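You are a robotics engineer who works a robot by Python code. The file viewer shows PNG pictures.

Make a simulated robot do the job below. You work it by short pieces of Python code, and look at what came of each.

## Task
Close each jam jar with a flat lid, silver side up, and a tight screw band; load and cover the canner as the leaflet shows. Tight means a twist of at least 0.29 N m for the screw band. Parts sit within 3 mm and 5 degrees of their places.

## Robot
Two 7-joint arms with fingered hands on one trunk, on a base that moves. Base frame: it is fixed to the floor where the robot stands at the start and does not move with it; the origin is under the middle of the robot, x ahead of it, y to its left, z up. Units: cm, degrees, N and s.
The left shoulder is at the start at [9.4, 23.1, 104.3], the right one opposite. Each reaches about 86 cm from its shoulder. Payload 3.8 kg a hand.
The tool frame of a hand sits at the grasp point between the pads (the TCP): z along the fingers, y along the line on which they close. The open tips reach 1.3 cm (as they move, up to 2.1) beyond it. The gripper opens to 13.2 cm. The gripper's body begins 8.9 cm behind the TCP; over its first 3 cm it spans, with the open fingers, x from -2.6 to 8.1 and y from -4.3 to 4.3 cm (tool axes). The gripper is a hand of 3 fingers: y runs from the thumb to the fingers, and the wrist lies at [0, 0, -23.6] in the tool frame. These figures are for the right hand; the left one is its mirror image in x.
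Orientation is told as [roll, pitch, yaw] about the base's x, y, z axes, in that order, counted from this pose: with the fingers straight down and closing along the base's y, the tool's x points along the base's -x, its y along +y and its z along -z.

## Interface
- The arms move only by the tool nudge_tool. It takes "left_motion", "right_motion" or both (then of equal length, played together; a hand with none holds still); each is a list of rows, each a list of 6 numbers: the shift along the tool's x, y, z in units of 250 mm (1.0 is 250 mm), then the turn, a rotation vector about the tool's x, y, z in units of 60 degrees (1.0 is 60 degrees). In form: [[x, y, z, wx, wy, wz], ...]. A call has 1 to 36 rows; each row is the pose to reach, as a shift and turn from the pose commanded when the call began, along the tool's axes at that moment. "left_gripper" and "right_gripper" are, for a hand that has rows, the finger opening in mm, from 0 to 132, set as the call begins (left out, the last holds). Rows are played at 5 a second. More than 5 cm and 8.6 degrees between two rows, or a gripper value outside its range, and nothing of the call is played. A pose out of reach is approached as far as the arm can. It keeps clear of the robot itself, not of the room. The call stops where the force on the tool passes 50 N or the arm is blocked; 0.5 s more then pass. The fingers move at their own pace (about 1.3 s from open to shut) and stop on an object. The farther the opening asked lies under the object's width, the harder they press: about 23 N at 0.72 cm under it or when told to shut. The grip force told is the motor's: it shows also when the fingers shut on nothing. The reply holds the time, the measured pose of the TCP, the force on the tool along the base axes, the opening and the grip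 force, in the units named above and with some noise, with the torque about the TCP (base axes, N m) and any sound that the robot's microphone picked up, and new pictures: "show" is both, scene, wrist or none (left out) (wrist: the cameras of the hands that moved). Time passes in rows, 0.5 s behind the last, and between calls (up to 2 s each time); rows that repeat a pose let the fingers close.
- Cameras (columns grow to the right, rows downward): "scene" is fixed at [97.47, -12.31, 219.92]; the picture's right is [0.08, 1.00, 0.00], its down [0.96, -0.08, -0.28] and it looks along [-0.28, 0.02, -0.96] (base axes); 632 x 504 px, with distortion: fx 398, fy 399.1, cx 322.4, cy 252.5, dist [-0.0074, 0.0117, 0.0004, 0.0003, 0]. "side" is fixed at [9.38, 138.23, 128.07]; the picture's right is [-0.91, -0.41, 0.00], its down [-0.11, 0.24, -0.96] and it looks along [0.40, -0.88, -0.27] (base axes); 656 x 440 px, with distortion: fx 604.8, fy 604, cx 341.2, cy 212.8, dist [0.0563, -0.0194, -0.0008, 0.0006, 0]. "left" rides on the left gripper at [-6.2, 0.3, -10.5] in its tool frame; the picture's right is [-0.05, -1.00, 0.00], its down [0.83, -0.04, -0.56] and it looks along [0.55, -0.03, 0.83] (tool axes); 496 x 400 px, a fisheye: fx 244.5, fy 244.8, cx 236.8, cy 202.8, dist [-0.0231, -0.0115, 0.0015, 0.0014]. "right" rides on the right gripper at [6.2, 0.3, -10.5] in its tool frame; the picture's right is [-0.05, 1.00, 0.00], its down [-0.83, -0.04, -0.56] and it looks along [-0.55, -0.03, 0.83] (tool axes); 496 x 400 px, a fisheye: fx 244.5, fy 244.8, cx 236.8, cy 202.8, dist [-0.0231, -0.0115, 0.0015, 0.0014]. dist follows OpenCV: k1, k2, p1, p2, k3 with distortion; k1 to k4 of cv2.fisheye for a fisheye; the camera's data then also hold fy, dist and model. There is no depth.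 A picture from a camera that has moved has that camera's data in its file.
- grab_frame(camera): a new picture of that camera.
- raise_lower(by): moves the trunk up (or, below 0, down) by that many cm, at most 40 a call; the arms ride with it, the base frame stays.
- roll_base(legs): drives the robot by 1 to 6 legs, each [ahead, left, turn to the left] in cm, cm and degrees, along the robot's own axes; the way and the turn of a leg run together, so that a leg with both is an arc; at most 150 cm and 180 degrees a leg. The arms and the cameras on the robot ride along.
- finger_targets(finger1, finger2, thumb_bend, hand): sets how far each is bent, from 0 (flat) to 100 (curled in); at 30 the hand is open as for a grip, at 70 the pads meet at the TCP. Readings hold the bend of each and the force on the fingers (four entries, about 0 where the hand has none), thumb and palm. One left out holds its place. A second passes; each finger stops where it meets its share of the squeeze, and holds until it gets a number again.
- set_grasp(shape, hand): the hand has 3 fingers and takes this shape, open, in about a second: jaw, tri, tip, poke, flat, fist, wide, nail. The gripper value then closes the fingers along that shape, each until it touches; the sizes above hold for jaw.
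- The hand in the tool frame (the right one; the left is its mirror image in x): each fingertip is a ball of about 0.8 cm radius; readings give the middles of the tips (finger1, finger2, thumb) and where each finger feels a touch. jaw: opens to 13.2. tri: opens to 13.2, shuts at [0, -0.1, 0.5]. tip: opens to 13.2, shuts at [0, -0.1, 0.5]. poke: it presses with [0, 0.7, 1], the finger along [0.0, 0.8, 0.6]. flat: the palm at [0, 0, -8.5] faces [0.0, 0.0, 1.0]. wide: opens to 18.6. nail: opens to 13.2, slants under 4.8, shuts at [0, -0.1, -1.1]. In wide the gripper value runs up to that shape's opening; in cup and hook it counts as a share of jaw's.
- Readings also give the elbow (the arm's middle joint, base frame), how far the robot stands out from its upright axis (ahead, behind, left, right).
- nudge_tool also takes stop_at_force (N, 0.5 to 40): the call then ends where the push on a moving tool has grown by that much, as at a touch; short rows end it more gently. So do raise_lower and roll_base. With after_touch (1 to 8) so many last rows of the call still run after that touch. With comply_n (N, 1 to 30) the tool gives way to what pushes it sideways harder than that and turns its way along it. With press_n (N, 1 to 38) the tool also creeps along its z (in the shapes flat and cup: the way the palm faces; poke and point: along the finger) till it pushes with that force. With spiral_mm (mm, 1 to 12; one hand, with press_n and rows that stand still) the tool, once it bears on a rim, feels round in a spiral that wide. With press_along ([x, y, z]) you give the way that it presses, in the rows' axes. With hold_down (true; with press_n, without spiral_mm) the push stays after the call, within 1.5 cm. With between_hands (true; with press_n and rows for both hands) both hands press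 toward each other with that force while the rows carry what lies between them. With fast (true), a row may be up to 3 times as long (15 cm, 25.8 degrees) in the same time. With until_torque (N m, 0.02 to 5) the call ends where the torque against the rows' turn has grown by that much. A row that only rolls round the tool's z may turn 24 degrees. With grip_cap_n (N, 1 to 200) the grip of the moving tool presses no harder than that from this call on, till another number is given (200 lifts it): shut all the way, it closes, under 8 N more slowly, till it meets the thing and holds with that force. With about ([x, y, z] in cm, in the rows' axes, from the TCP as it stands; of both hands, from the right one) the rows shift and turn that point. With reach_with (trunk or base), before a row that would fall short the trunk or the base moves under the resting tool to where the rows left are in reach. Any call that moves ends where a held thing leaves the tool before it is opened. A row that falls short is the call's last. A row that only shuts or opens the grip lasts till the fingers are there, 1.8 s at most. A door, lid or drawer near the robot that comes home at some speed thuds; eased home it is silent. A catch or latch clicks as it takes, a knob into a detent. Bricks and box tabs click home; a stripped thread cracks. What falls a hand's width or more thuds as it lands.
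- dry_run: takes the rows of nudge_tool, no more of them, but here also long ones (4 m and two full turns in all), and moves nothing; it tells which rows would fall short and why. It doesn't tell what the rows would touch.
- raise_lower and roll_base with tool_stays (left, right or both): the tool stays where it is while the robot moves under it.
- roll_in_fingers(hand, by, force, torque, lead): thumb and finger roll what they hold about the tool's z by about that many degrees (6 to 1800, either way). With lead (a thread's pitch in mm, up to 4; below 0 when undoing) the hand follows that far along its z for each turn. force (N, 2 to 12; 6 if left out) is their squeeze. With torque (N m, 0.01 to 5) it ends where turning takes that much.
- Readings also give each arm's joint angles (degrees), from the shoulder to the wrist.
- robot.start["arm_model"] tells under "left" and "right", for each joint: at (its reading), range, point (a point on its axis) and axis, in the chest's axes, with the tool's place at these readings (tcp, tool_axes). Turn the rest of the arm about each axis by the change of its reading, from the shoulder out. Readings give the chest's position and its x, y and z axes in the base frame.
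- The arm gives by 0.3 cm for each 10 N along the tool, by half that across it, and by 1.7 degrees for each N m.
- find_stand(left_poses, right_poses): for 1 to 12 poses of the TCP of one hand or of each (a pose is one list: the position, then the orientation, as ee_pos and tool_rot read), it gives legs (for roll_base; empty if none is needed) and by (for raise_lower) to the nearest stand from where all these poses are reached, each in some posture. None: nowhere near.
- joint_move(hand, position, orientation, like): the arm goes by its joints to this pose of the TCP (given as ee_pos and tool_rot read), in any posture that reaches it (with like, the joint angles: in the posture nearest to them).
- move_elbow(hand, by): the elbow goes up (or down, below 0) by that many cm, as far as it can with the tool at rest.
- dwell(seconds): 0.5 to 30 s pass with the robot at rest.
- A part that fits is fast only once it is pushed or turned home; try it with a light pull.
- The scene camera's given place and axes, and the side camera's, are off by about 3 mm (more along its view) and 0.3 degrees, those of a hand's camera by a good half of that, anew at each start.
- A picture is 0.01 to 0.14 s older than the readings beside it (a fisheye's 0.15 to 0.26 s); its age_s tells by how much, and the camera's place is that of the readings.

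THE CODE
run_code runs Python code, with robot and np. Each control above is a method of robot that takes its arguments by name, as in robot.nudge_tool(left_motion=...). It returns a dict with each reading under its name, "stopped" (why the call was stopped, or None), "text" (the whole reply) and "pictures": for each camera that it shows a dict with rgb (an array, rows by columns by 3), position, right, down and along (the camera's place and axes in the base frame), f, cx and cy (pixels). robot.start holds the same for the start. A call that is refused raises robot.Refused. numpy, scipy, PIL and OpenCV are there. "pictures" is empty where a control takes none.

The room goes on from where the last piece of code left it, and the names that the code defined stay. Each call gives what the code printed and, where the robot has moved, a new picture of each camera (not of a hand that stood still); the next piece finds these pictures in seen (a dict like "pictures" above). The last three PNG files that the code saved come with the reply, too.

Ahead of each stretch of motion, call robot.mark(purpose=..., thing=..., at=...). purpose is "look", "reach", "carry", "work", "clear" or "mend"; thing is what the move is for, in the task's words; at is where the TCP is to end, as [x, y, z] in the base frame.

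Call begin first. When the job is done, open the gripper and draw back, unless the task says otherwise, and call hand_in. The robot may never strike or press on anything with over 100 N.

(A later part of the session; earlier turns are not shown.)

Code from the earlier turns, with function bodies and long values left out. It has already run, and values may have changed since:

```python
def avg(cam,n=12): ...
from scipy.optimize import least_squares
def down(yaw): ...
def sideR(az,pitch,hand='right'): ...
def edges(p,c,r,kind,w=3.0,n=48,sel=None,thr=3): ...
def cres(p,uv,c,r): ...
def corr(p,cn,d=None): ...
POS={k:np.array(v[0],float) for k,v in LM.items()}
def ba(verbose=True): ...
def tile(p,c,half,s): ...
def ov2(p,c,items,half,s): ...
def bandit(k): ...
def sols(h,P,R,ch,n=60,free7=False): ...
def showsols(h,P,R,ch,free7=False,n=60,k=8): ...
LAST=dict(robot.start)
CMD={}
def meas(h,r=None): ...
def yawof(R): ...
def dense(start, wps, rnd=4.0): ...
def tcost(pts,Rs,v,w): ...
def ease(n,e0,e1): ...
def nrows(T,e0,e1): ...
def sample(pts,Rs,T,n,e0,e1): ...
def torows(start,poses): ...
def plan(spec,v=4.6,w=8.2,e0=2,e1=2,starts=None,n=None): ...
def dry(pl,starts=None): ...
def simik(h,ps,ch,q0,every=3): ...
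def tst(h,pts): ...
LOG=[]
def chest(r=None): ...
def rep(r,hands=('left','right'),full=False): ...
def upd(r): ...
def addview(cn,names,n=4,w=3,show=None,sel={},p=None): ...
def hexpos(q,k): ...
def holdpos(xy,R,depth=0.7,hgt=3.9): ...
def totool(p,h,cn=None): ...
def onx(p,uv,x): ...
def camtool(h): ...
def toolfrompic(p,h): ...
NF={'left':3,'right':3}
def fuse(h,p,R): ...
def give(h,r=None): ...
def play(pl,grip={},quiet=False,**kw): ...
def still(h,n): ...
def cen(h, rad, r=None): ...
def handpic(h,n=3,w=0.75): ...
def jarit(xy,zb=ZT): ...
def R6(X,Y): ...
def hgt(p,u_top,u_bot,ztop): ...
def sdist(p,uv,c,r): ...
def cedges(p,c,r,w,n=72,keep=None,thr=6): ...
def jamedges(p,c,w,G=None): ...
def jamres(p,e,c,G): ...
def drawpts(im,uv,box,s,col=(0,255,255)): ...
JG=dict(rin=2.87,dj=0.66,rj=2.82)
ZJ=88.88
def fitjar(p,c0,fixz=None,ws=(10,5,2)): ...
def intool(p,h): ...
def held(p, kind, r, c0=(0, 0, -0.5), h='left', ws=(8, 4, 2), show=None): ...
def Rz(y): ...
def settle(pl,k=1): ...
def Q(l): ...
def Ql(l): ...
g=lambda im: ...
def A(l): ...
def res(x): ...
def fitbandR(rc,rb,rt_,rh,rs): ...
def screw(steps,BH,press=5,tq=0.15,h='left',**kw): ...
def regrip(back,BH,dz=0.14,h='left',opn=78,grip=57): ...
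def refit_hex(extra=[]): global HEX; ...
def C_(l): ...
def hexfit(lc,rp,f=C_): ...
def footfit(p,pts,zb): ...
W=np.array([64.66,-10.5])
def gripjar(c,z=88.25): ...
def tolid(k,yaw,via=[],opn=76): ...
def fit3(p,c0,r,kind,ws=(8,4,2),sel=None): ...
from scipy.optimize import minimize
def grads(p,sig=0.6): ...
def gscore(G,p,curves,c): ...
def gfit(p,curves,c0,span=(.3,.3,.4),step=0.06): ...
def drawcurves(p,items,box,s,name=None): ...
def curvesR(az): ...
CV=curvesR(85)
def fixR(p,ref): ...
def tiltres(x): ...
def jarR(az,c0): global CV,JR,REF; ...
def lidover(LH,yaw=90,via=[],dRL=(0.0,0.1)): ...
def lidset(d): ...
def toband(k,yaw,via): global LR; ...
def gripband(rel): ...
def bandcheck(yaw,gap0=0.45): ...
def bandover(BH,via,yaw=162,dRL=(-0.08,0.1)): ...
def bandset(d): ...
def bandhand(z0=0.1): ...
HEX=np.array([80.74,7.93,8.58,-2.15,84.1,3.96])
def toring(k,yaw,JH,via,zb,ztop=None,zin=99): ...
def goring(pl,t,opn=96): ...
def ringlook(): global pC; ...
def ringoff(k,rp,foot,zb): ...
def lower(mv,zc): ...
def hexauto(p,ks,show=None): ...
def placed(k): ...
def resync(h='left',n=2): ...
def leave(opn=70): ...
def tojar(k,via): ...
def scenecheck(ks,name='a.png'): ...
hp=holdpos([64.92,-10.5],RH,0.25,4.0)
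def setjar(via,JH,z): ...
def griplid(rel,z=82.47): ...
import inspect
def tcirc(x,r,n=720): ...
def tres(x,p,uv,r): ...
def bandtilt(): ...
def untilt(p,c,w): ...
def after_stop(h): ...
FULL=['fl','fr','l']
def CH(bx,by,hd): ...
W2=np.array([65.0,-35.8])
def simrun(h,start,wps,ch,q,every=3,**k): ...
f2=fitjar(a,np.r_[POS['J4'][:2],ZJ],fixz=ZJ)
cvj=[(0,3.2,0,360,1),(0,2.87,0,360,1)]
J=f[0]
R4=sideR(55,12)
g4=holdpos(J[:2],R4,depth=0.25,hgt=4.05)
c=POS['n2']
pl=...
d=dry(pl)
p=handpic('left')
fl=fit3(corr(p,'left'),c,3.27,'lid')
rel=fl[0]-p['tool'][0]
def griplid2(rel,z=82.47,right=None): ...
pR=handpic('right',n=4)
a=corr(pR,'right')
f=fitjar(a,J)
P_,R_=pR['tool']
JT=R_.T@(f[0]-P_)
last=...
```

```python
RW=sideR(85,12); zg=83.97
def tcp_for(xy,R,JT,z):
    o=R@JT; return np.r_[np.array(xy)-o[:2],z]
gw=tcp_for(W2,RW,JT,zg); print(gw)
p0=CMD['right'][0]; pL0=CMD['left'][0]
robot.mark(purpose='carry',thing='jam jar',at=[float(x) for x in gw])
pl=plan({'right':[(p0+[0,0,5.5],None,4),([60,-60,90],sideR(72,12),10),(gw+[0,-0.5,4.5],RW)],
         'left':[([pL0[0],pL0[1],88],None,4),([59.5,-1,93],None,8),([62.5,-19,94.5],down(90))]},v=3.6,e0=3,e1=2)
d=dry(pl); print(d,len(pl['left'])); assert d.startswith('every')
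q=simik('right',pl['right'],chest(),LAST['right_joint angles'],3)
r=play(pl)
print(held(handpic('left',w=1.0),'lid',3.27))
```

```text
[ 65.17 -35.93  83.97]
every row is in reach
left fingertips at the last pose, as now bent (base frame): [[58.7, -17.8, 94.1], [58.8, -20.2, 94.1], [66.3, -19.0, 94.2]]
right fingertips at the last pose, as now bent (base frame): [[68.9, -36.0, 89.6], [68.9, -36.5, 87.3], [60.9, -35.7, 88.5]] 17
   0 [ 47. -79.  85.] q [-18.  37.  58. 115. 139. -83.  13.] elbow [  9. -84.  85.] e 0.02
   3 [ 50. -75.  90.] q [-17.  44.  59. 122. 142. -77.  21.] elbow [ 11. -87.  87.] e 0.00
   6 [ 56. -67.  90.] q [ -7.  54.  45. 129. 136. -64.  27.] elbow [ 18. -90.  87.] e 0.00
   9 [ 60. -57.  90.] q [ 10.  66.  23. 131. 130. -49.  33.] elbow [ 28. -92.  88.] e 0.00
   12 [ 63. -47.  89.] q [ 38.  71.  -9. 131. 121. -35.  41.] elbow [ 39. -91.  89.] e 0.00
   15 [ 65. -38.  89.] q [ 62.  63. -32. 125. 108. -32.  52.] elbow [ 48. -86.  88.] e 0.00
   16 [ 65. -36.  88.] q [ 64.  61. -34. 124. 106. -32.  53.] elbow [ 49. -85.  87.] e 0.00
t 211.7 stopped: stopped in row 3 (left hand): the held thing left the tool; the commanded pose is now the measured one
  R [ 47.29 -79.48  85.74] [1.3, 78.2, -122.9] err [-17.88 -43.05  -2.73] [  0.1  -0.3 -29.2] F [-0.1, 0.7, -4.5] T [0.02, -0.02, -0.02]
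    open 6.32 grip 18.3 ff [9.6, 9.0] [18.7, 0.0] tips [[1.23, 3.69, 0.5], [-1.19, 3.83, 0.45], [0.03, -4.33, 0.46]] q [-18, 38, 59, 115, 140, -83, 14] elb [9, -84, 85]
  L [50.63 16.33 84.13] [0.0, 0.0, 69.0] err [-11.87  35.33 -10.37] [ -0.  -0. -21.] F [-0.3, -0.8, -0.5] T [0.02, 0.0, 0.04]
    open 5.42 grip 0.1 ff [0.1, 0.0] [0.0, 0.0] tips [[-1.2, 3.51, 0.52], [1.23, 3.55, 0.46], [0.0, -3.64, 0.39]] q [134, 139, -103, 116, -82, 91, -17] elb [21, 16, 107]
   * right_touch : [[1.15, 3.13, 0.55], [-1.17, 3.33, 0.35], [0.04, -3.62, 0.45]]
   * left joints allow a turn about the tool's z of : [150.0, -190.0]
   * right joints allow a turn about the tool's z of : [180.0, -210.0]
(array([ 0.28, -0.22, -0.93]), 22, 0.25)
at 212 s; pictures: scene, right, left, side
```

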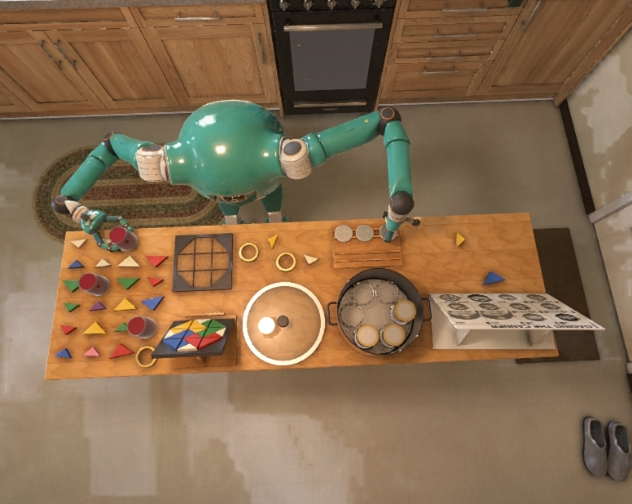

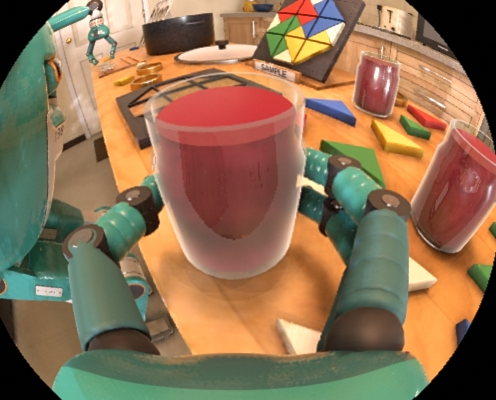

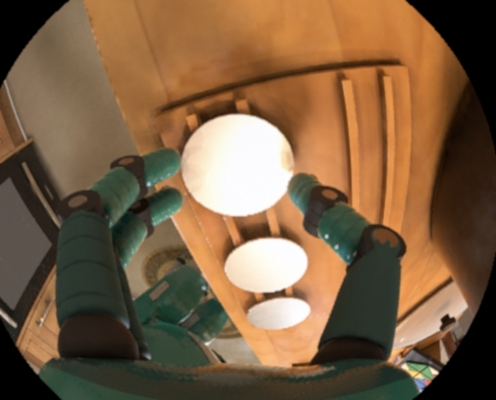

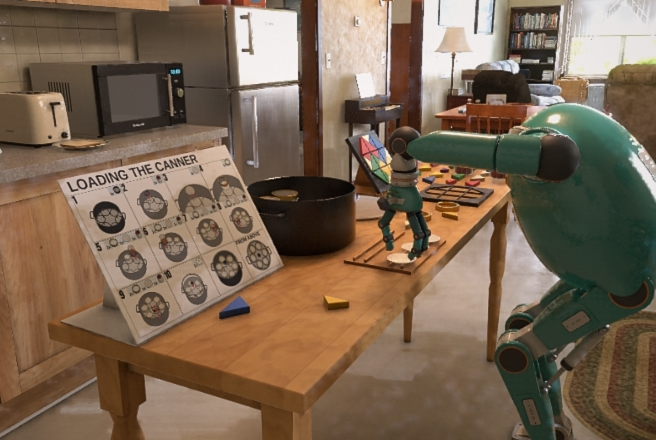

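```python
after_stop('left'); after_stop('right')
p=handpic('left',w=0.0); fl=fit3(corr(p,'left'),[50.8,16.2,81.86],3.27,'lid'); rel=fl[0]-p['tool'][0]; print('lid',fl,rel)
robot.mark(purpose='mend',thing='flat lid',at=[float(fl[0][0]),float(fl[0][1]),82.4])
p0,Rr=CMD['left']; t=p0+rel-Rz(yawof(Rr))@np.array([-0.03,0.02,0]); t[2]=82.38
r=play({'left':[(p0+(t-p0)*s,Rr) for s in(0.05,0.3,0.7,1,1)]},grip={'left':76})
p=handpic('left',w=1.0); f=held(p,'lid',3.27,show='a.png'); print(f)
```

```text
lid (array([50.99, 16.15, 81.94]), 71, 0.1) [ 0.22 -0.07 -2.16]
t 213.3 stopped: None
  L [51.08 16.19 82.38] [0.1, 0.0, 68.9] err [ 0.2  -0.11  0.  ] [ 0.   0.1 -0.1] F [-0.4, 0.2, 0.0] T [-0.01, -0.04, -0.01]
    open 7.65 grip 0.2 ff [0.0, 0.1] [0.0, 0.0] tips [[-1.19, 4.54, 0.55], [1.22, 4.57, 0.65], [-0.01, -4.71, 0.41]] q [133, 138, -106, 117, -83, 88, -16] elb [21, 16, 107]
   * right_touch : [[1.06, 3.23, 0.51], [-1.24, 3.33, 0.45], [-0.03, -3.66, 0.52]]
   * left joints allow a turn about the tool's z of : [150.0, -190.0]
(array([-0.02,  0.02, -0.63]), 50, 0.1)
at 213 s; pictures: scene, left, side, a.png
```

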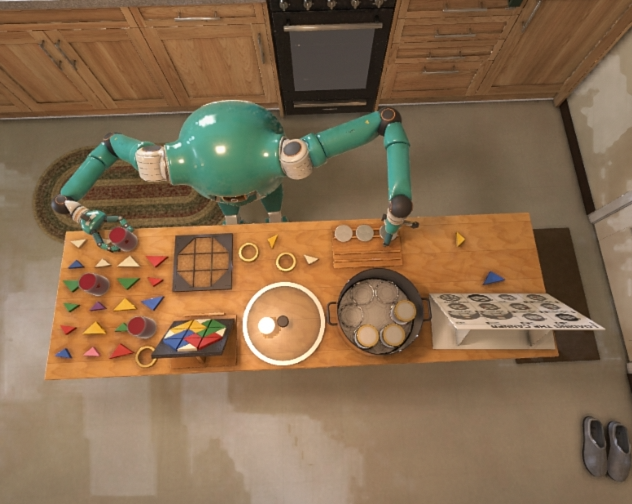

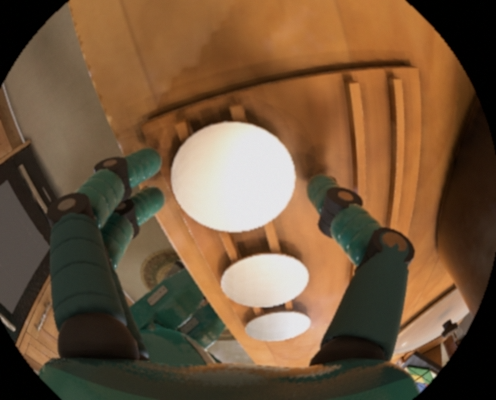

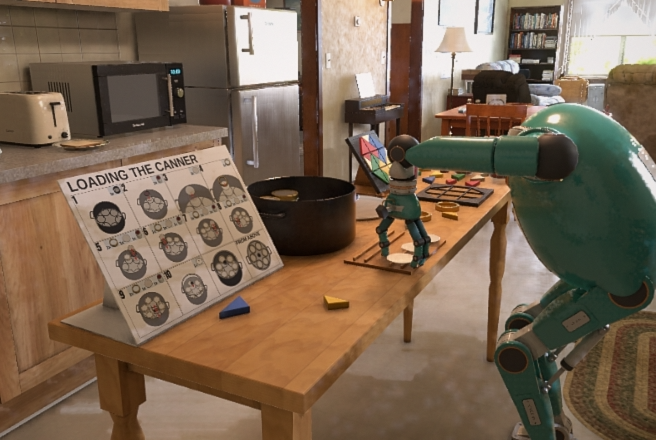

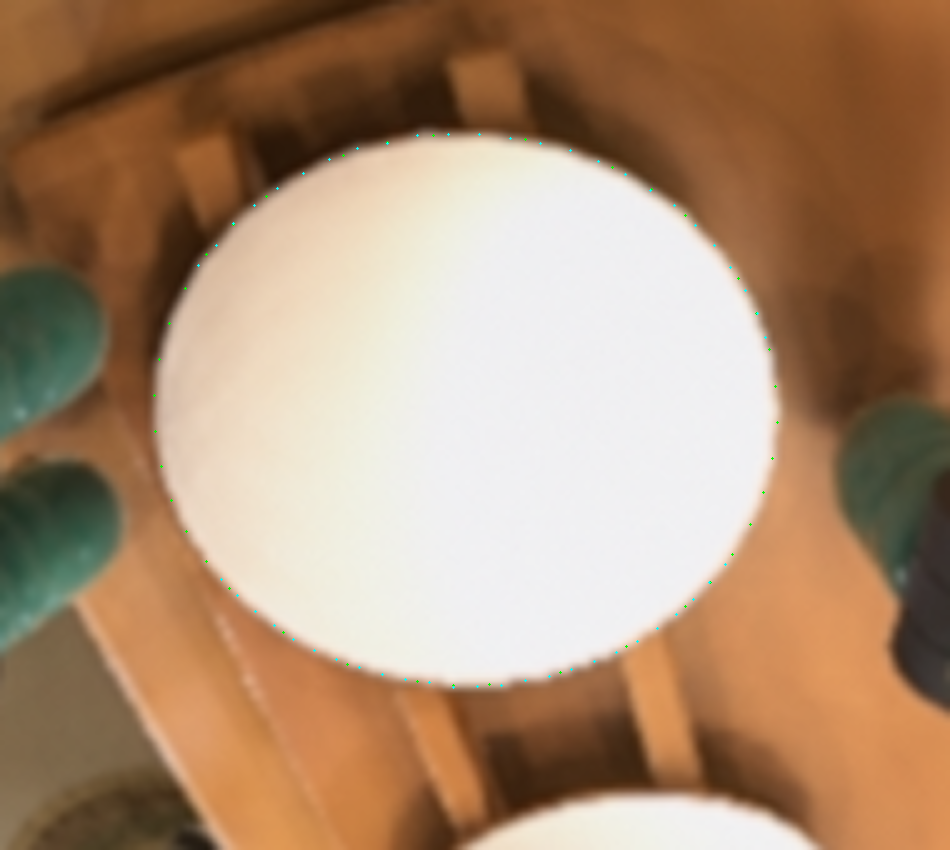

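```python
for i,l in enumerate(LOG):
    if 'left_opening' in l and 5.3<l['left_opening']<6.15: print(l['time_s'],l['left_ee_pos'],'prev z',LOG[i-1]['left_ee_pos'][2],l['left_opening'],l['left_finger_force'],[t[2] for t in l.get('left_touch',[]) if t],l['left_wrist_force'])
p=handpic('left',n=6,w=1.0); print(p.get('age_s'),held(p,'lid',3.27))
q=intool(p,'left'); print(fit3(q,[-7.7*np.sin(np.radians(69))-.2,-2.2,-.6],3.27,'lid'))
```

```text
8.8 [52.65, 35.31, 88.2] prev z 88.2 5.65 6.8 [0.44, 0.5, 0.37] [-0.6, -1.0, -0.3]
12.7 [65.05, -10.5, 89.06] prev z 88.2 5.47 21.9 [0.52, 0.57, 0.37] [-0.3, 0.8, -4.6]
13.5 [64.91, -10.55, 88.14] prev z 89.06 5.47 21.8 [0.42, 0.55, 0.38] [-0.2, -0.5, -0.5]
21.5 [59.05, -0.11, 82.3] prev z 82.3 5.93 3.4 [0.58, 0.49, 0.38] [-0.1, 0.0, -1.0]
24.0 [64.62, -10.5, 90.77] prev z 82.3 5.85 2.7 [0.48, 0.48, 0.38] [0.7, 0.0, -0.1]
25.3 [64.78, -10.56, 89.39] prev z 90.77 5.92 3.3 [0.54, 0.53, 0.46] [-0.3, -0.1, 0.7]
79.3 [69.08, 35.14, 88.26] prev z 88.29 5.53 18.4 [0.57, 0.51, 0.43] [-0.8, -0.8, -0.8]
83.4 [64.6, -10.57, 88.18] prev z 88.26 5.57 17.0 [0.55, 0.51, 0.4] [-1.0, -0.2, -4.2]
90.2 [59.17, 7.68, 82.26] prev z 82.25 6.01 0.2 [] [0.3, 0.2, -0.4]
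93.0 [59.44, 8.16, 82.41] prev z 82.41 5.96 4.0 [0.43, 0.57, 0.45] [0.4, -0.4, -0.1]
95.4 [64.52, -10.57, 90.76] prev z 82.41 5.94 4.3 [0.51, 0.51, 0.44] [0.1, -0.6, 0.3]
96.2 [64.75, -10.46, 89.49] prev z 90.76 5.92 3.7 [0.48, 0.53, 0.41] [-0.1, -0.8, 2.3]
143.1 [57.98, 64.31, 88.0] prev z 88.04 5.59 19.6 [0.42, 0.47, 0.21] [0.3, -1.2, 0.7]
148.7 [64.74, -10.65, 88.2] prev z 88.0 5.54 17.7 [0.49, 0.52, 0.47] [-1.5, -0.8, 1.5]
155.6 [59.11, 16.37, 82.36] prev z 82.33 5.9 4.4 [0.44, 0.44, 0.38] [-0.2, 0.7, 1.1]
158.4 [64.92, -10.52, 90.47] prev z 82.36 5.9 3.5 [0.54, 0.57, 0.45] [-0.6, 0.3, 0.4]
159.3 [64.89, -10.47, 89.46] prev z 90.47 5.93 3.9 [0.41, 0.55, 0.33] [-0.7, -1.1, 1.5]
210.7 [50.75, 16.3, 82.62] prev z 82.58 5.93 3.5 [0.66, 0.74, 0.65] [1.3, -1.0, 0.2]
211.7 [50.63, 16.33, 84.13] prev z 82.62 5.42 0.1 [] [-0.3, -0.8, -0.5]
0.194 (array([-0.02,  0.02, -0.63]), 50, 0.1)
(array([-8.27, -2.69, -0.59]), 72, 0.1)
at 213 s; pictures: none, as the robot has not moved
```

```python
p0,Rr=CMD['left']
r=play({'left':[(p0+[0,0,-0.09],Rr)]*6},grip={'left':54},grip_cap_n=4)
p=handpic('left',w=1.0); f=held(p,'lid',3.27,show='a.png'); print(f)
```

```text
t 215.5 stopped: None
  L [50.89 16.25 82.34] [0.0, 0.0, 69.0] err [-0.09  0.01  0.05] [-0. -0.  0.] F [0.0, 0.0, 0.0] T [-0.01, -0.02, 0.0]
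    open 5.91 grip 4.5 ff [2.0, 1.5] [3.6, 0.1] tips [[-1.21, 3.84, 0.45], [1.14, 3.82, 0.44], [0.05, -3.82, 0.33]] q [133, 138, -106, 117, -83, 88, -16] elb [21, 16, 107]
   * left_mean force : [0.04, -0.04, 0.05]
   * left_touch : [[-0.88, 3.24, 0.38], [1.04, 3.02, 0.38], [-0.01, -3.1, 0.36]]
   * right_mean force : [0.17, -0.05, -4.57]
   * right_touch : [[1.05, 3.16, 0.54], [-1.24, 3.28, 0.43], [-0.04, -3.62, 0.49]]
   * left joints allow a turn about the tool's z of : [150.0, -190.0]
(array([-0.02,  0.03, -0.28]), 50, 0.11)
at 216 s; pictures: scene, left, side, a.png
```

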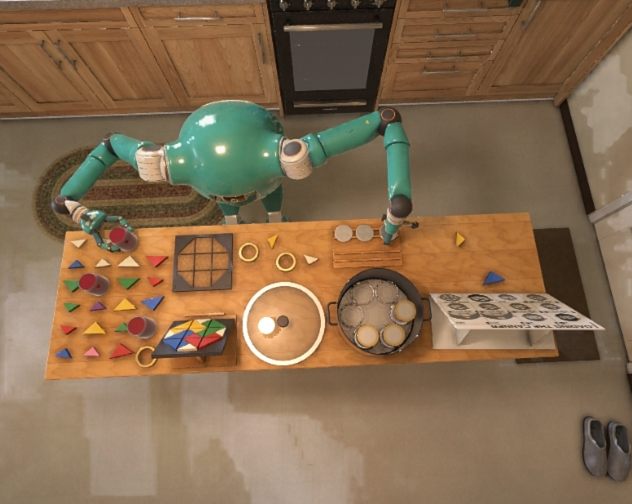

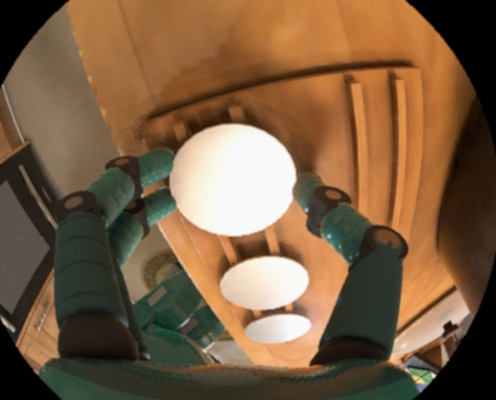

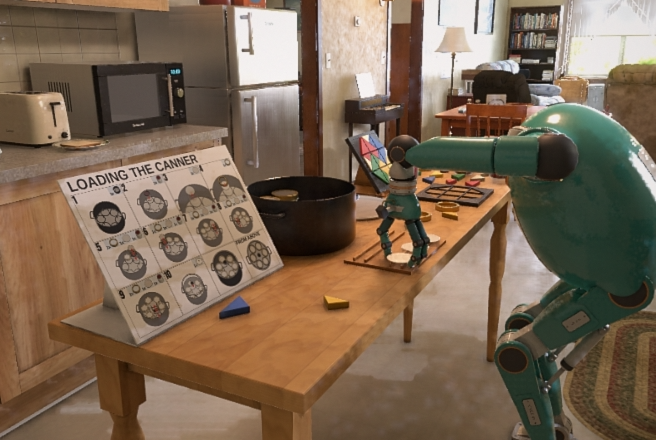

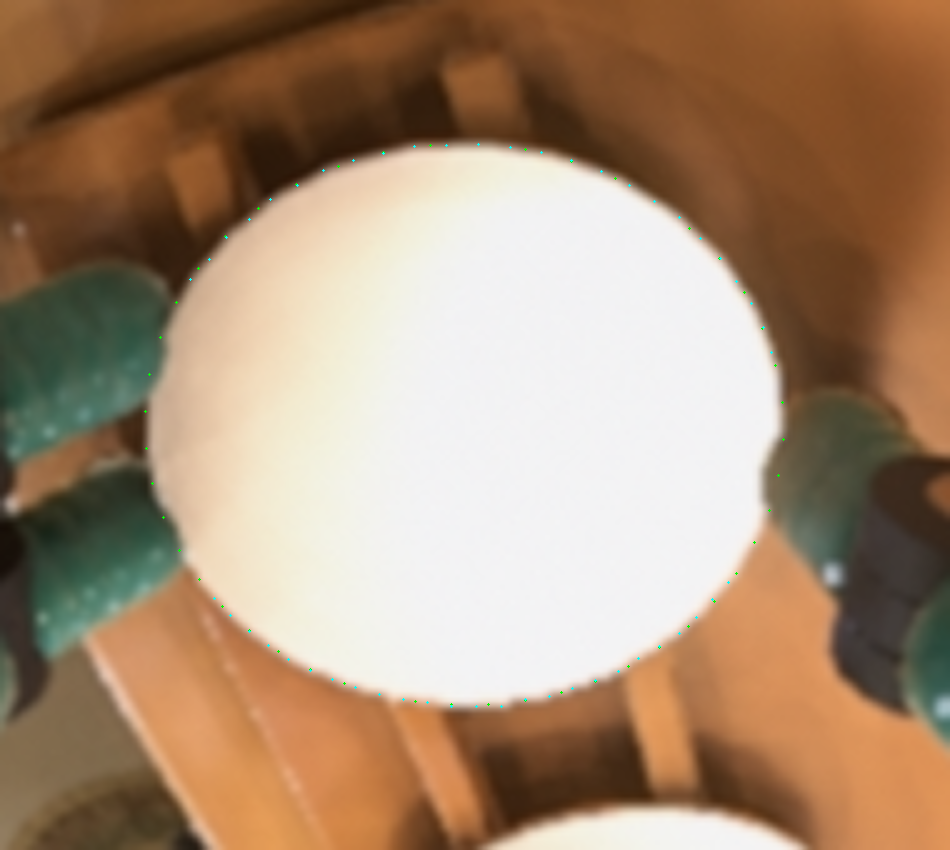

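```python
def lidtilt():
    p=handpic('left',n=4,w=1.0); q=intool(p,'left'); f=held(p,'lid',3.27)[0]
    uv=edges(q,f,3.27,'lid',2,n=72,sel=(lambda a_:not(55<a_<125 or 245<a_<295)),thr=1.5)
    s=least_squares(lambda x:tres(x,q,uv,3.27),np.r_[f,0,0],x_scale=[1,1,1,10,10],loss='cauchy',f_scale=.3); print('lid level fit',f,'tilt fit',s.x,round(np.abs(s.fun).mean(),2)); return s.x,q
lt,q=lidtilt(); print('n1',fit3(q,[-8.27,-2.69,-.4],3.27,'lid'))
```

```text
lid level fit [-0.02  0.03 -0.28] tilt fit [-0.03  0.02 -0.29  0.54  0.12] 0.14
n1 (array([-8.28, -2.65, -0.34]), 72, 0.11)
at 216 s; pictures: none, as the robot has not moved
```

```python
LH=lt[:3]
p0=CMD['right'][0]; pL0=CMD['left'][0]
robot.mark(purpose='carry',thing='jam jar',at=[float(x) for x in gw])
pl=plan({'right':[(p0+[0.5,0.5,5.5],None,4),([60,-60,93],sideR(72,12),10),(gw+[0,-0.5,7.0],RW)],
         'left':[([pL0[0],pL0[1],87.5],None,4),([59.5,-1,92],None,8),([62,-17,94.5],down(90))]},v=3.6,e0=3,e1=2)
d=dry(pl); print(d,len(pl['left'])); assert d.startswith('every')
r=play(pl)
lt,q=lidtilt()
```

```text
every row is in reach
left fingertips at the last pose, as now bent (base frame): [[58.2, -15.8, 93.9], [58.2, -18.2, 93.9], [65.9, -17.0, 94.0]]
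right fingertips at the last pose, as now bent (base frame): [[68.8, -35.9, 91.8], [68.8, -36.4, 89.4], [60.8, -35.6, 90.6]] 17
t 219.4 stopped: None
  R [ 65.08 -36.13  90.66] [-0.7, 77.8, -95.7] err [-0.09  0.3  -0.31] [-0.2  0.2 -0. ] F [0.2, 0.5, -4.6] T [-0.02, 0.0, 0.0]
    open 6.31 grip 18.4 ff [9.0, 8.8] [17.7, 0.0] tips [[1.23, 3.69, 0.5], [-1.19, 3.83, 0.45], [0.03, -4.33, 0.46]] q [70, 66, -38, 126, 110, -28, 55] elb [50, -86, 90]
  L [ 62.   -16.93  94.46] [-0.1, -0.1, 89.7] err [ 0.    0.07 -0.04] [ 0.1 -0.1 -0.3] F [-0.2, -0.6, 0.6] T [-0.01, -0.01, 0.0]
    open 5.88 grip 3.5 ff [1.9, 1.4] [3.5, 0.1] tips [[-1.21, 3.84, 0.45], [1.14, 3.82, 0.44], [0.0, -3.76, 0.46]] q [145, 86, -89, 122, -63, 91, 66] elb [47, 9, 116]
   * left_touch : [[-0.92, 3.2, 0.39], [1.03, 3.09, 0.43], [-0.03, -3.08, 0.38]]
   * right_touch : [[1.13, 3.11, 0.55], [-1.18, 3.33, 0.36], [-0.02, -3.77, 0.5]]
   * left joints allow a turn about the tool's z of : [240.0, -110.0]
   * right joints allow a turn about the tool's z of : [160.0, -230.0]
lid level fit [-0.08  0.05 -0.33] tilt fit [-0.09  0.05 -0.37 -0.27  0.34] 0.34
at 219 s; pictures: scene, right, left, side
```

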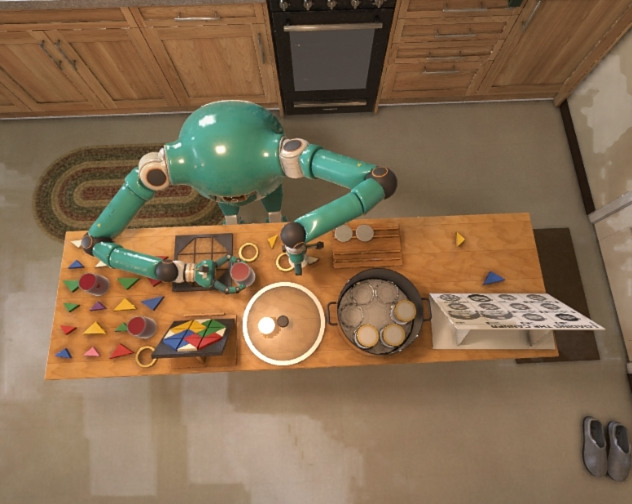

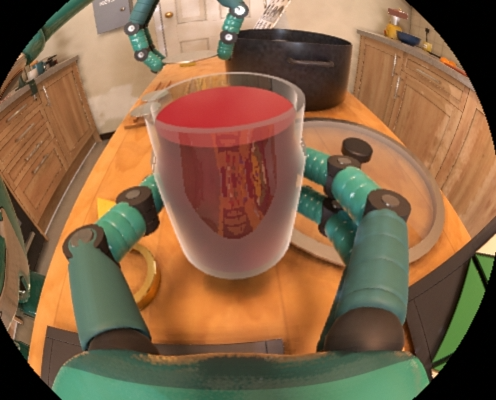

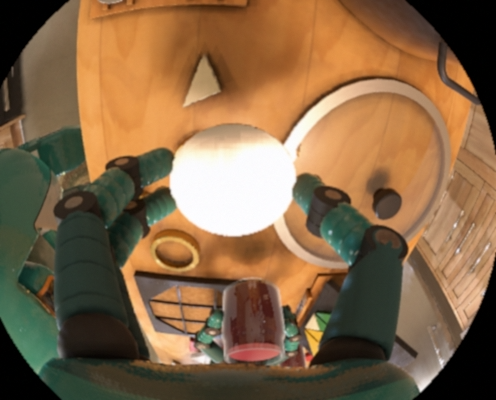

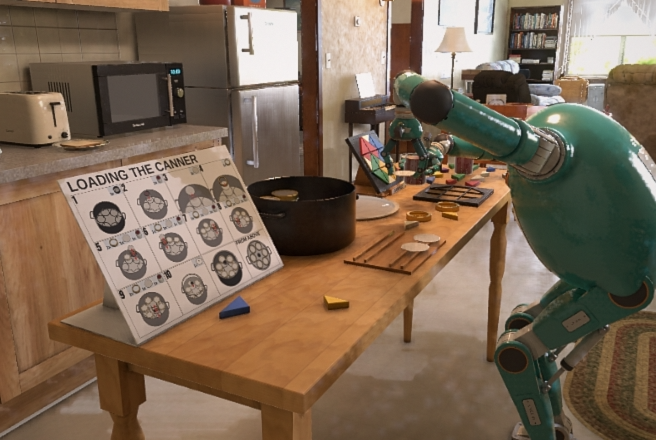

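```python
r=robot.move_elbow(hand='right',by=8.5); upd(r); rep(r,('right',))
pR=handpic('right',n=4); a=corr(pR,'right'); P_,R_=pR['tool']; f=fitjar(a,P_+R_@JT); print('jar',f,'top in tool',R_.T@(f[0]-P_),JT)
```

```text
t 220.7 stopped: None
  R [ 65.04 -36.26  90.76] [-0.6, 77.9, -95.3] err [-0.1   0.11 -0.15] [-0.1  0.1  0.3] F [0.1, 0.0, -3.6] T [-0.03, -0.02, -0.02]
    open 6.31 grip 18.4 ff [9.0, 8.9] [17.9, 0.0] tips [[1.23, 3.69, 0.5], [-1.19, 3.83, 0.45], [0.03, -4.33, 0.46]] q [89, 76, -63, 126, 143, -15, 27] elb [51, -86, 99]
   * left_touch : [[-0.93, 3.19, 0.39], [0.95, 3.1, 0.41], [-0.11, -3.07, 0.35]]
   * right_touch : [[1.04, 3.2, 0.43], [-1.14, 3.15, 0.37], [-0.02, -3.66, 0.5]]
jar (array([ 64.94, -36.38,  95.83]), (35, 21), 0.21) top in tool [ 4.9  -0.17 -1.13] [ 4.94 -0.18 -0.93]
at 221 s; pictures: scene, side
```

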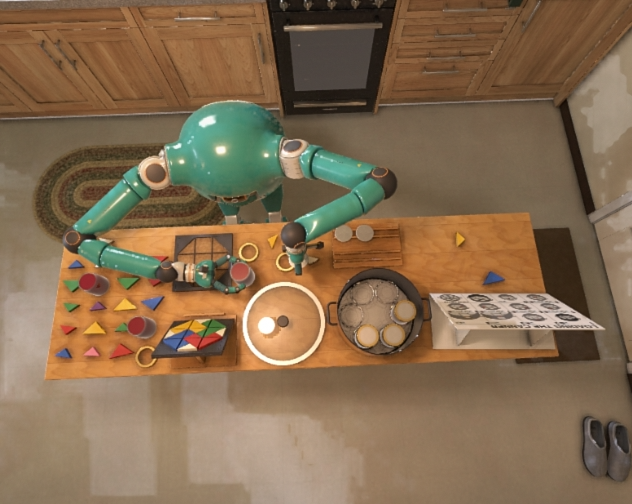

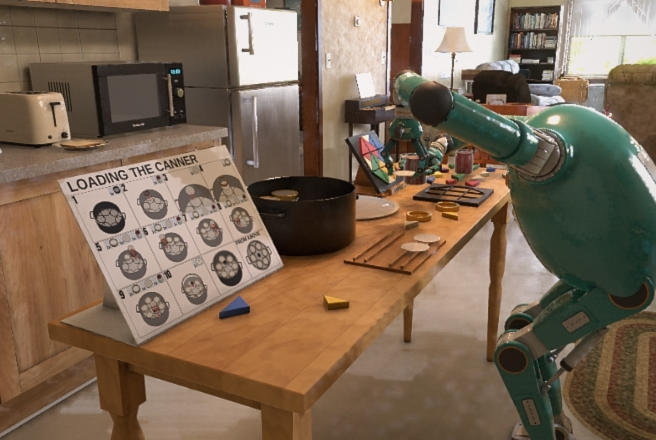

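```python
JT=R_.T@(f[0]-P_); gw=tcp_for(W2,RW,JT,83.92); pL0=CMD['left'][0]
robot.mark(purpose='carry',thing='jam jar',at=[float(x) for x in gw])
pl=plan({'right':[(gw+[0,0,3],RW,2),(gw+[0,0,0.55],RW)],'left':[([64.3,-29,94.8],down(90))]},v=2.6,e0=2,e1=2)
pl['right']+=[(gw+[0,0,0.2],RW),(gw,RW)]; pl['left']+=[(np.array([64.6,-31,94.5]),down(90)),(np.array([64.8,-32,94.2]),down(90))]
for (a_,_),(b_,_) in zip(pl['right'],pl['left']): print(a_.round(1),b_.round(1))
d=dry(pl); assert d.startswith('every')
r=play(pl)
JR=jarR(85,np.r_[W2,88.95]); drawcurves(fixR(REF,REF),[(CV['jar'],JR,(0,255,0))],(90,0,390,160),4,'b.png')
```

```text
[ 65.1 -36.3  90.5] [ 62.2 -17.8  94.5]
[ 65.2 -36.2  89.6] [ 62.5 -19.4  94.5]
[ 65.2 -36.   88.3] [ 62.9 -21.8  94.6]
[ 65.2 -35.8  87.1] [ 63.4 -24.2  94.7]
[ 65.2 -35.7  85.8] [ 63.8 -26.6  94.7]
[ 65.2 -35.7  84.9] [ 64.1 -28.2  94.8]
[ 65.2 -35.7  84.5] [ 64.3 -29.   94.8]
[ 65.2 -35.7  84.1] [ 64.6 -31.   94.5]
[ 65.2 -35.7  83.9] [ 64.8 -32.   94.2]
t 222.9 stopped: None
  R [ 65.1  -35.67  84.  ] [-0.2, 78.1, -94.8] err [-0.08  0.06  0.08] [0.1 0.  0.4] F [-0.3, -1.5, 2.9] T [-0.02, 0.01, -0.01]
    open 6.31 grip 18.1 ff [9.1, 8.4] [17.8, 0.0] tips [[1.23, 3.69, 0.5], [-1.19, 3.83, 0.45], [0.03, -4.33, 0.46]] q [78, 69, -61, 122, 139, -15, 19] elb [51, -86, 93]
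  L [ 64.79 -31.93  94.29] [-0.1, -0.1, 89.7] err [-0.01  0.07  0.09] [ 0.1 -0.1 -0.3] F [-0.7, 0.2, 0.0] T [-0.04, -0.03, 0.01]
    open 5.88 grip 3.9 ff [1.9, 1.3] [3.3, 0.1] tips [[-1.21, 3.84, 0.45], [1.14, 3.82, 0.44], [0.0, -3.76, 0.46]] q [146, 58, -88, 108, -63, 87, 78] elb [56, -3, 118]
   * left_touch : [[-0.9, 3.26, 0.35], [0.97, 3.05, 0.48], [-0.07, -3.14, 0.28]]
   * right_touch : [[1.08, 3.22, 0.49], [-1.23, 3.18, 0.43], [0.04, -3.67, 0.51]]
   * left joints allow a turn about the tool's z of : [260.0, -100.0]
   * right joints allow a turn about the tool's z of : [170.0, -220.0]
jar in R [ 64.96 -35.57  88.97] (array([ 64.96, -35.68,  89.04]), np.float64(3.06))
at 223 s; pictures: scene, right, left, side, b.png
```

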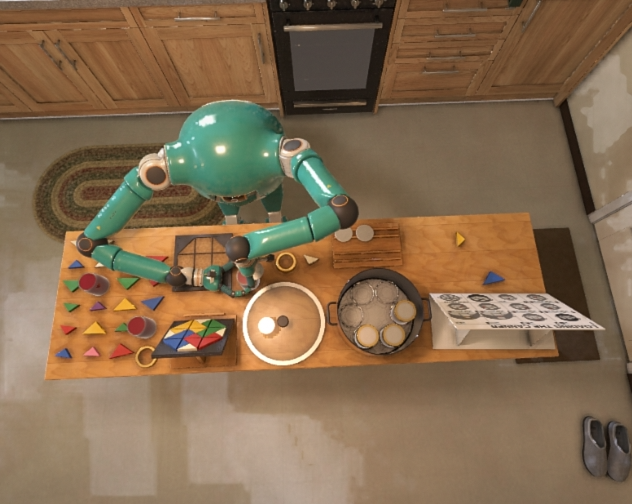

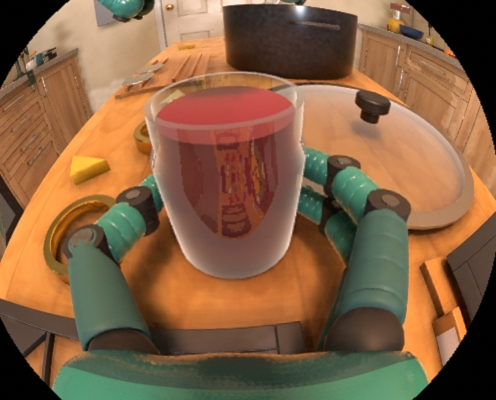

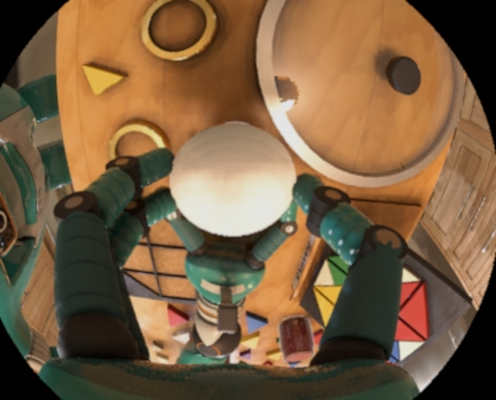

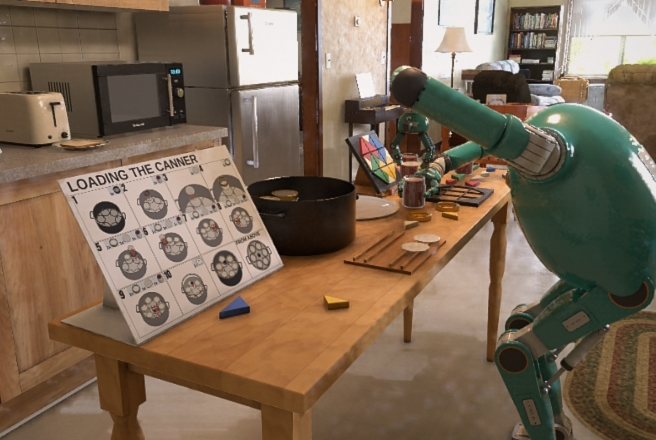

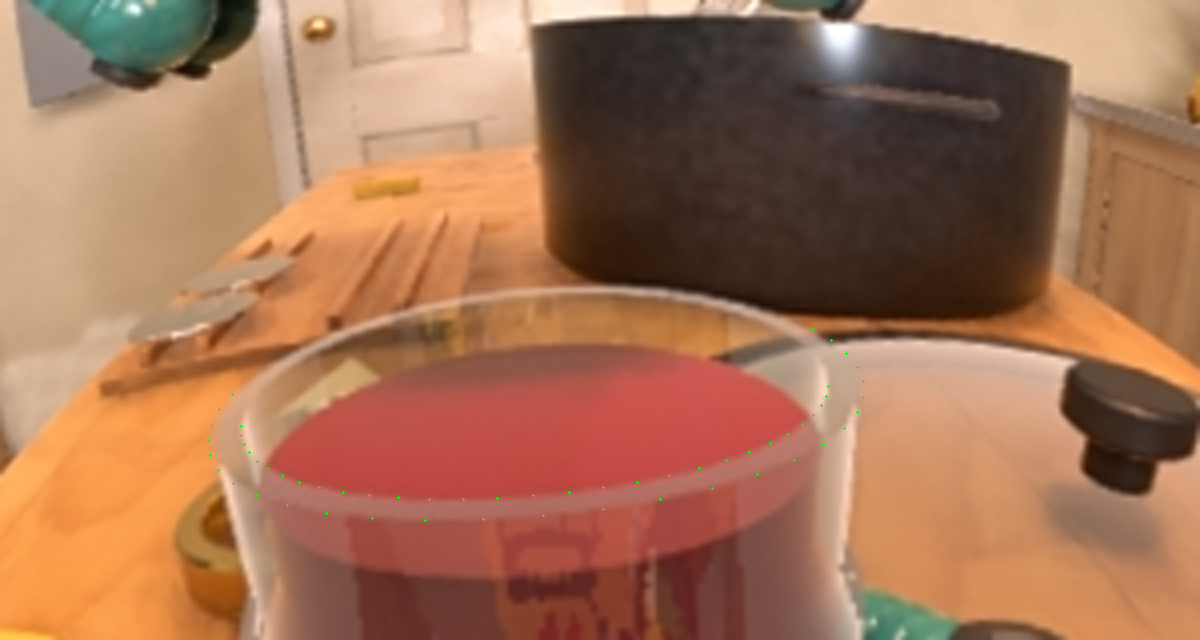

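```python
a=fixR(REF,REF)
def rimR(c0,show='a.png'):
    a=fixR(REF,REF); c=fitjar(a,c0)[0]; cvj=[(0,3.2,0,360,2),(0,2.87,0,360,2)]; f=gfit(a,cvj,c,span=(.12,.2,.12),step=.04)
    drawcurves(a,[(cvj,f[0],(0,255,0))],(130,55,320,145),7,show); print('jam fit',c,'rim fit',f); return c,f[0]
c1,c2=rimR(JR)
```

```text
jam fit [ 64.96 -35.57  88.97] rim fit (array([ 64.97, -35.64,  89.01]), np.float64(7.03))
at 223 s; pictures: a.png
```

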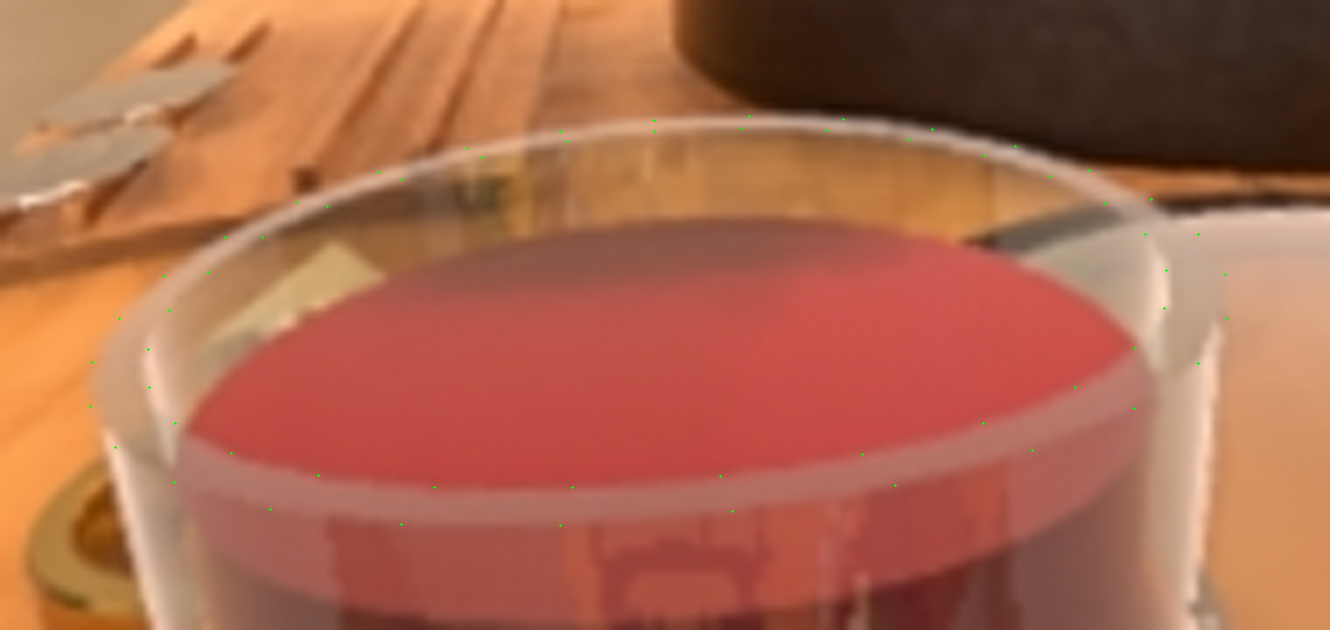

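```python
JR=(c1+c2)/2
def lidover2(LH,yaw=90,via=[],dRL=(0.05,0.12),v=2.6):
    tgt=np.r_[JR[:2]+dRL,89.0+0.08-0.1]-Rz(yaw)@LH
    robot.mark(purpose='carry',thing='flat lid',at=[float(x) for x in tgt])
    pl=settle(plan({'left':via+[([tgt[0],tgt[1],92.6],down(yaw),2.0),(tgt+[0,0,1.1],down(yaw))]},v=v,e0=1,e1=3))
    d=dry(pl).split('\n')[0]; print(d,len(pl['left'])); assert d.startswith('every')
    r=play(pl); return lidcheck(yaw)
def lidcheck(yaw):
    a=fixR(avg('right',5),REF); lt,q=lidtilt(); w_=Rz(yaw)@np.r_[lt[3:],0]; c_=JR+[0,0,1.15]; q=untilt(a,c_,w_)
    fj=gfit(a,CV['jar'],JR,span=(.08,.12,.08),step=.04); fl=gfit(q,CV['lid'],c_,span=(.36,.48,.42)); print('jar',fj[0]-JR,'lid',fl,'d',fl[0]-JR)
    im=drawcurves(q,[(CV['lid'],fl[0],(0,255,255))],(90,0,390,160),5,'b.png'); return fl[0]-JR
d=lidover2(lt[:3])
```

```text
every row is in reach 6
t 224.3 stopped: None
  L [ 65.01 -35.38  90.44] [-0.1, -0.1, 89.7] err [-0.06  0.01 -0.01] [ 0.1 -0.1 -0.3] F [0.7, 0.1, 0.2] T [0.01, -0.01, 0.01]
    open 5.88 grip 4.0 ff [1.9, 1.3] [3.3, 0.0] tips [[-1.21, 3.84, 0.45], [1.14, 3.82, 0.44], [0.0, -3.76, 0.46]] q [144, 52, -90, 107, -66, 82, 82] elb [58, -7, 117]
   * left_touch : [[-0.97, 3.22, 0.4], [0.92, 3.05, 0.44], [-0.11, -3.08, 0.4]]
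   * right_touch : [[1.06, 3.26, 0.45], [-1.16, 3.2, 0.53], [0.06, -3.69, 0.5]]
   * left joints allow a turn about the tool's z of : [260.0, -100.0]
lid level fit [-0.06  0.05 -0.29] tilt fit [-0.1  -0.05 -0.38  2.51  1.11] 0.37
jar [-0.   -0.05  0.03] lid (array([ 65.13, -35.81,  90.08]), np.float64(4.92)) d [ 0.17 -0.21  1.09]
at 224 s; pictures: scene, left, side, b.png
```

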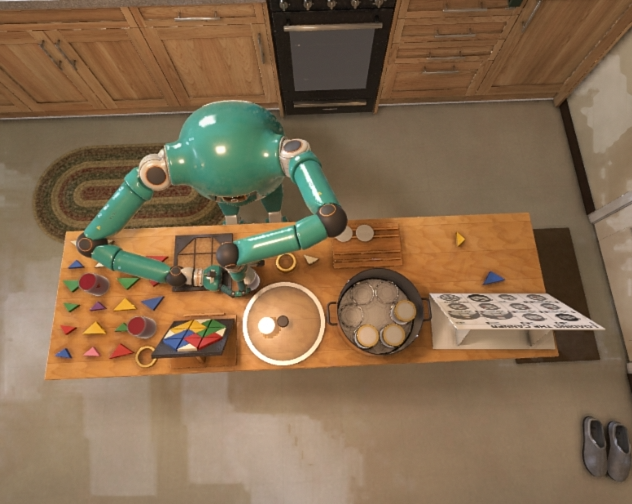

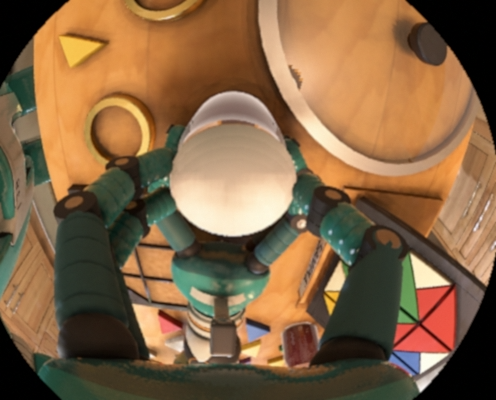

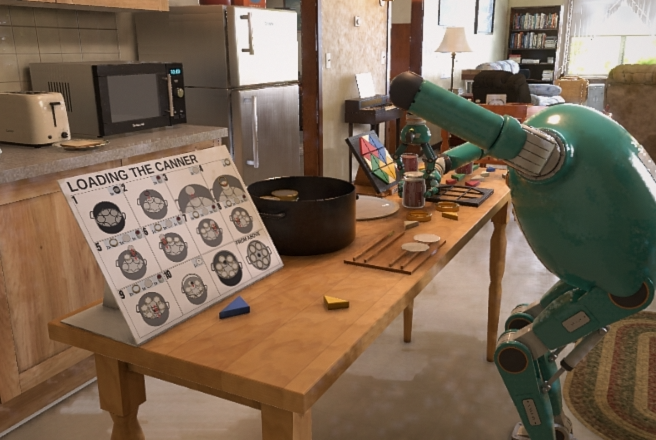

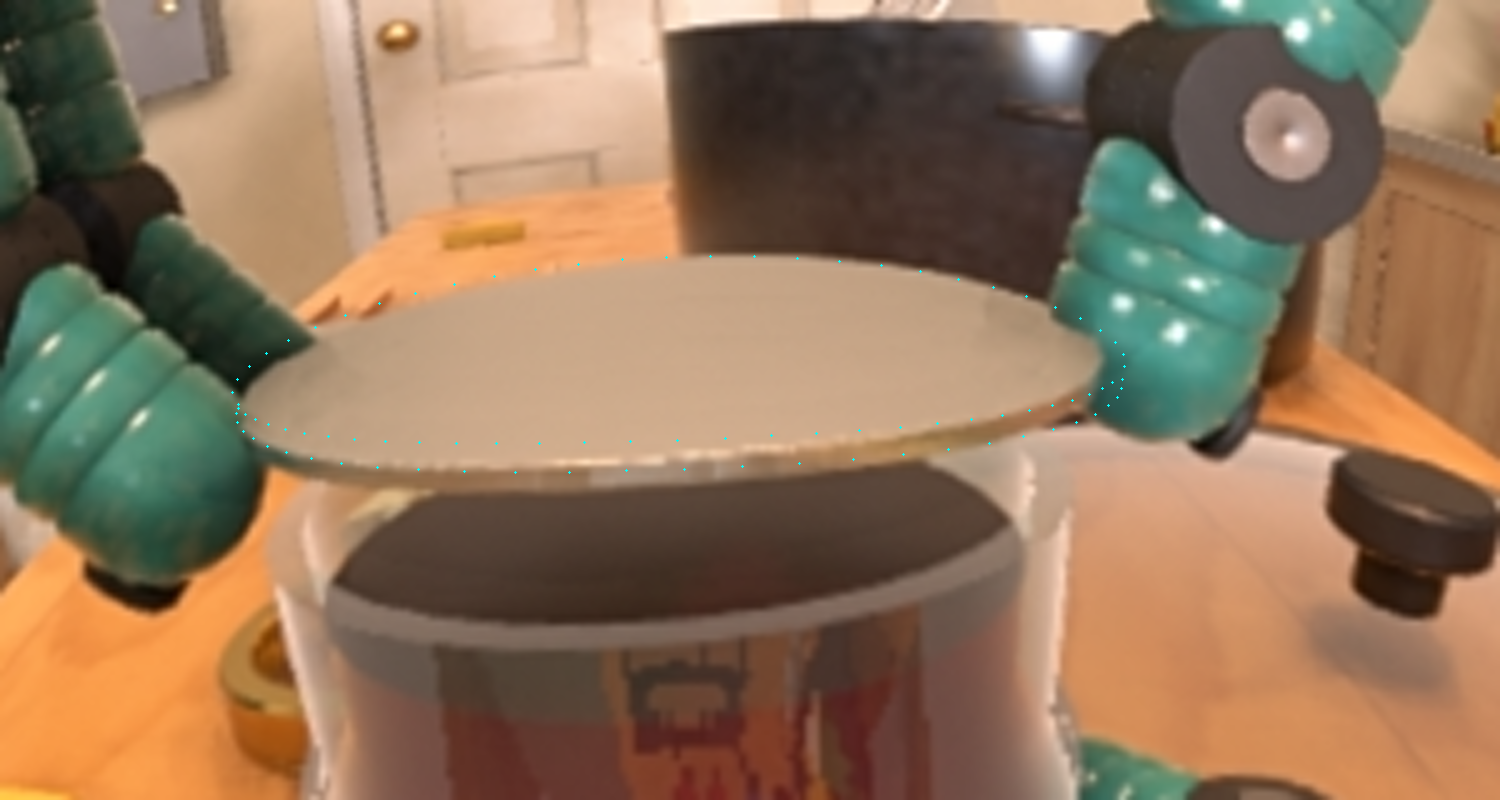

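```python
def gfit5(a,cv,c_,span=(.3,.42,.3),tilts=(-2.5,0,2.5)):
    G=grads(a); best=[]
    for tx in tilts:
        q=untilt(a,c_,np.array([tx,0,0.])); f=gfit(q,cv,c_,span=span)
        x0=np.r_[f[0],tx,0]
        s=minimize(lambda x:-gscore(G,untilt(a,x[:3],np.r_[x[3:],0]),cv,x[:3]),x0,method='Nelder-Mead',options=dict(initial_simplex=x0+np.vstack([np.zeros(5),np.diag([.04,.06,.04,.6,.6])]),xatol=.004,fatol=1e-4))
        best.append((-s.fun,s.x))
    best.sort(key=lambda t:-t[0])
    for sc,x in best: print('   %.2f'%sc,x-np.r_[JR,0,0])
    return best[0][1]
def lidcheck(yaw=90,z=1.1):
    a=fixR(avg('right',5),REF); x=gfit5(a,CV['lid'],JR+[0,0,z]); q=untilt(a,x[:3],np.r_[x[3:],0])
    drawcurves(q,[(CV['lid'],x[:3],(0,255,255))],(90,0,390,160),5,'b.png'); return x[:3]-JR
d=lidcheck()
```

```text
6.38 [0.1  0.13 0.96 0.33 0.89]
   6.37 [0.09 0.1  0.96 0.27 0.88]
   5.39 [ 0.09  0.22  0.99 -1.15  0.8 ]
at 224 s; pictures: b.png
```

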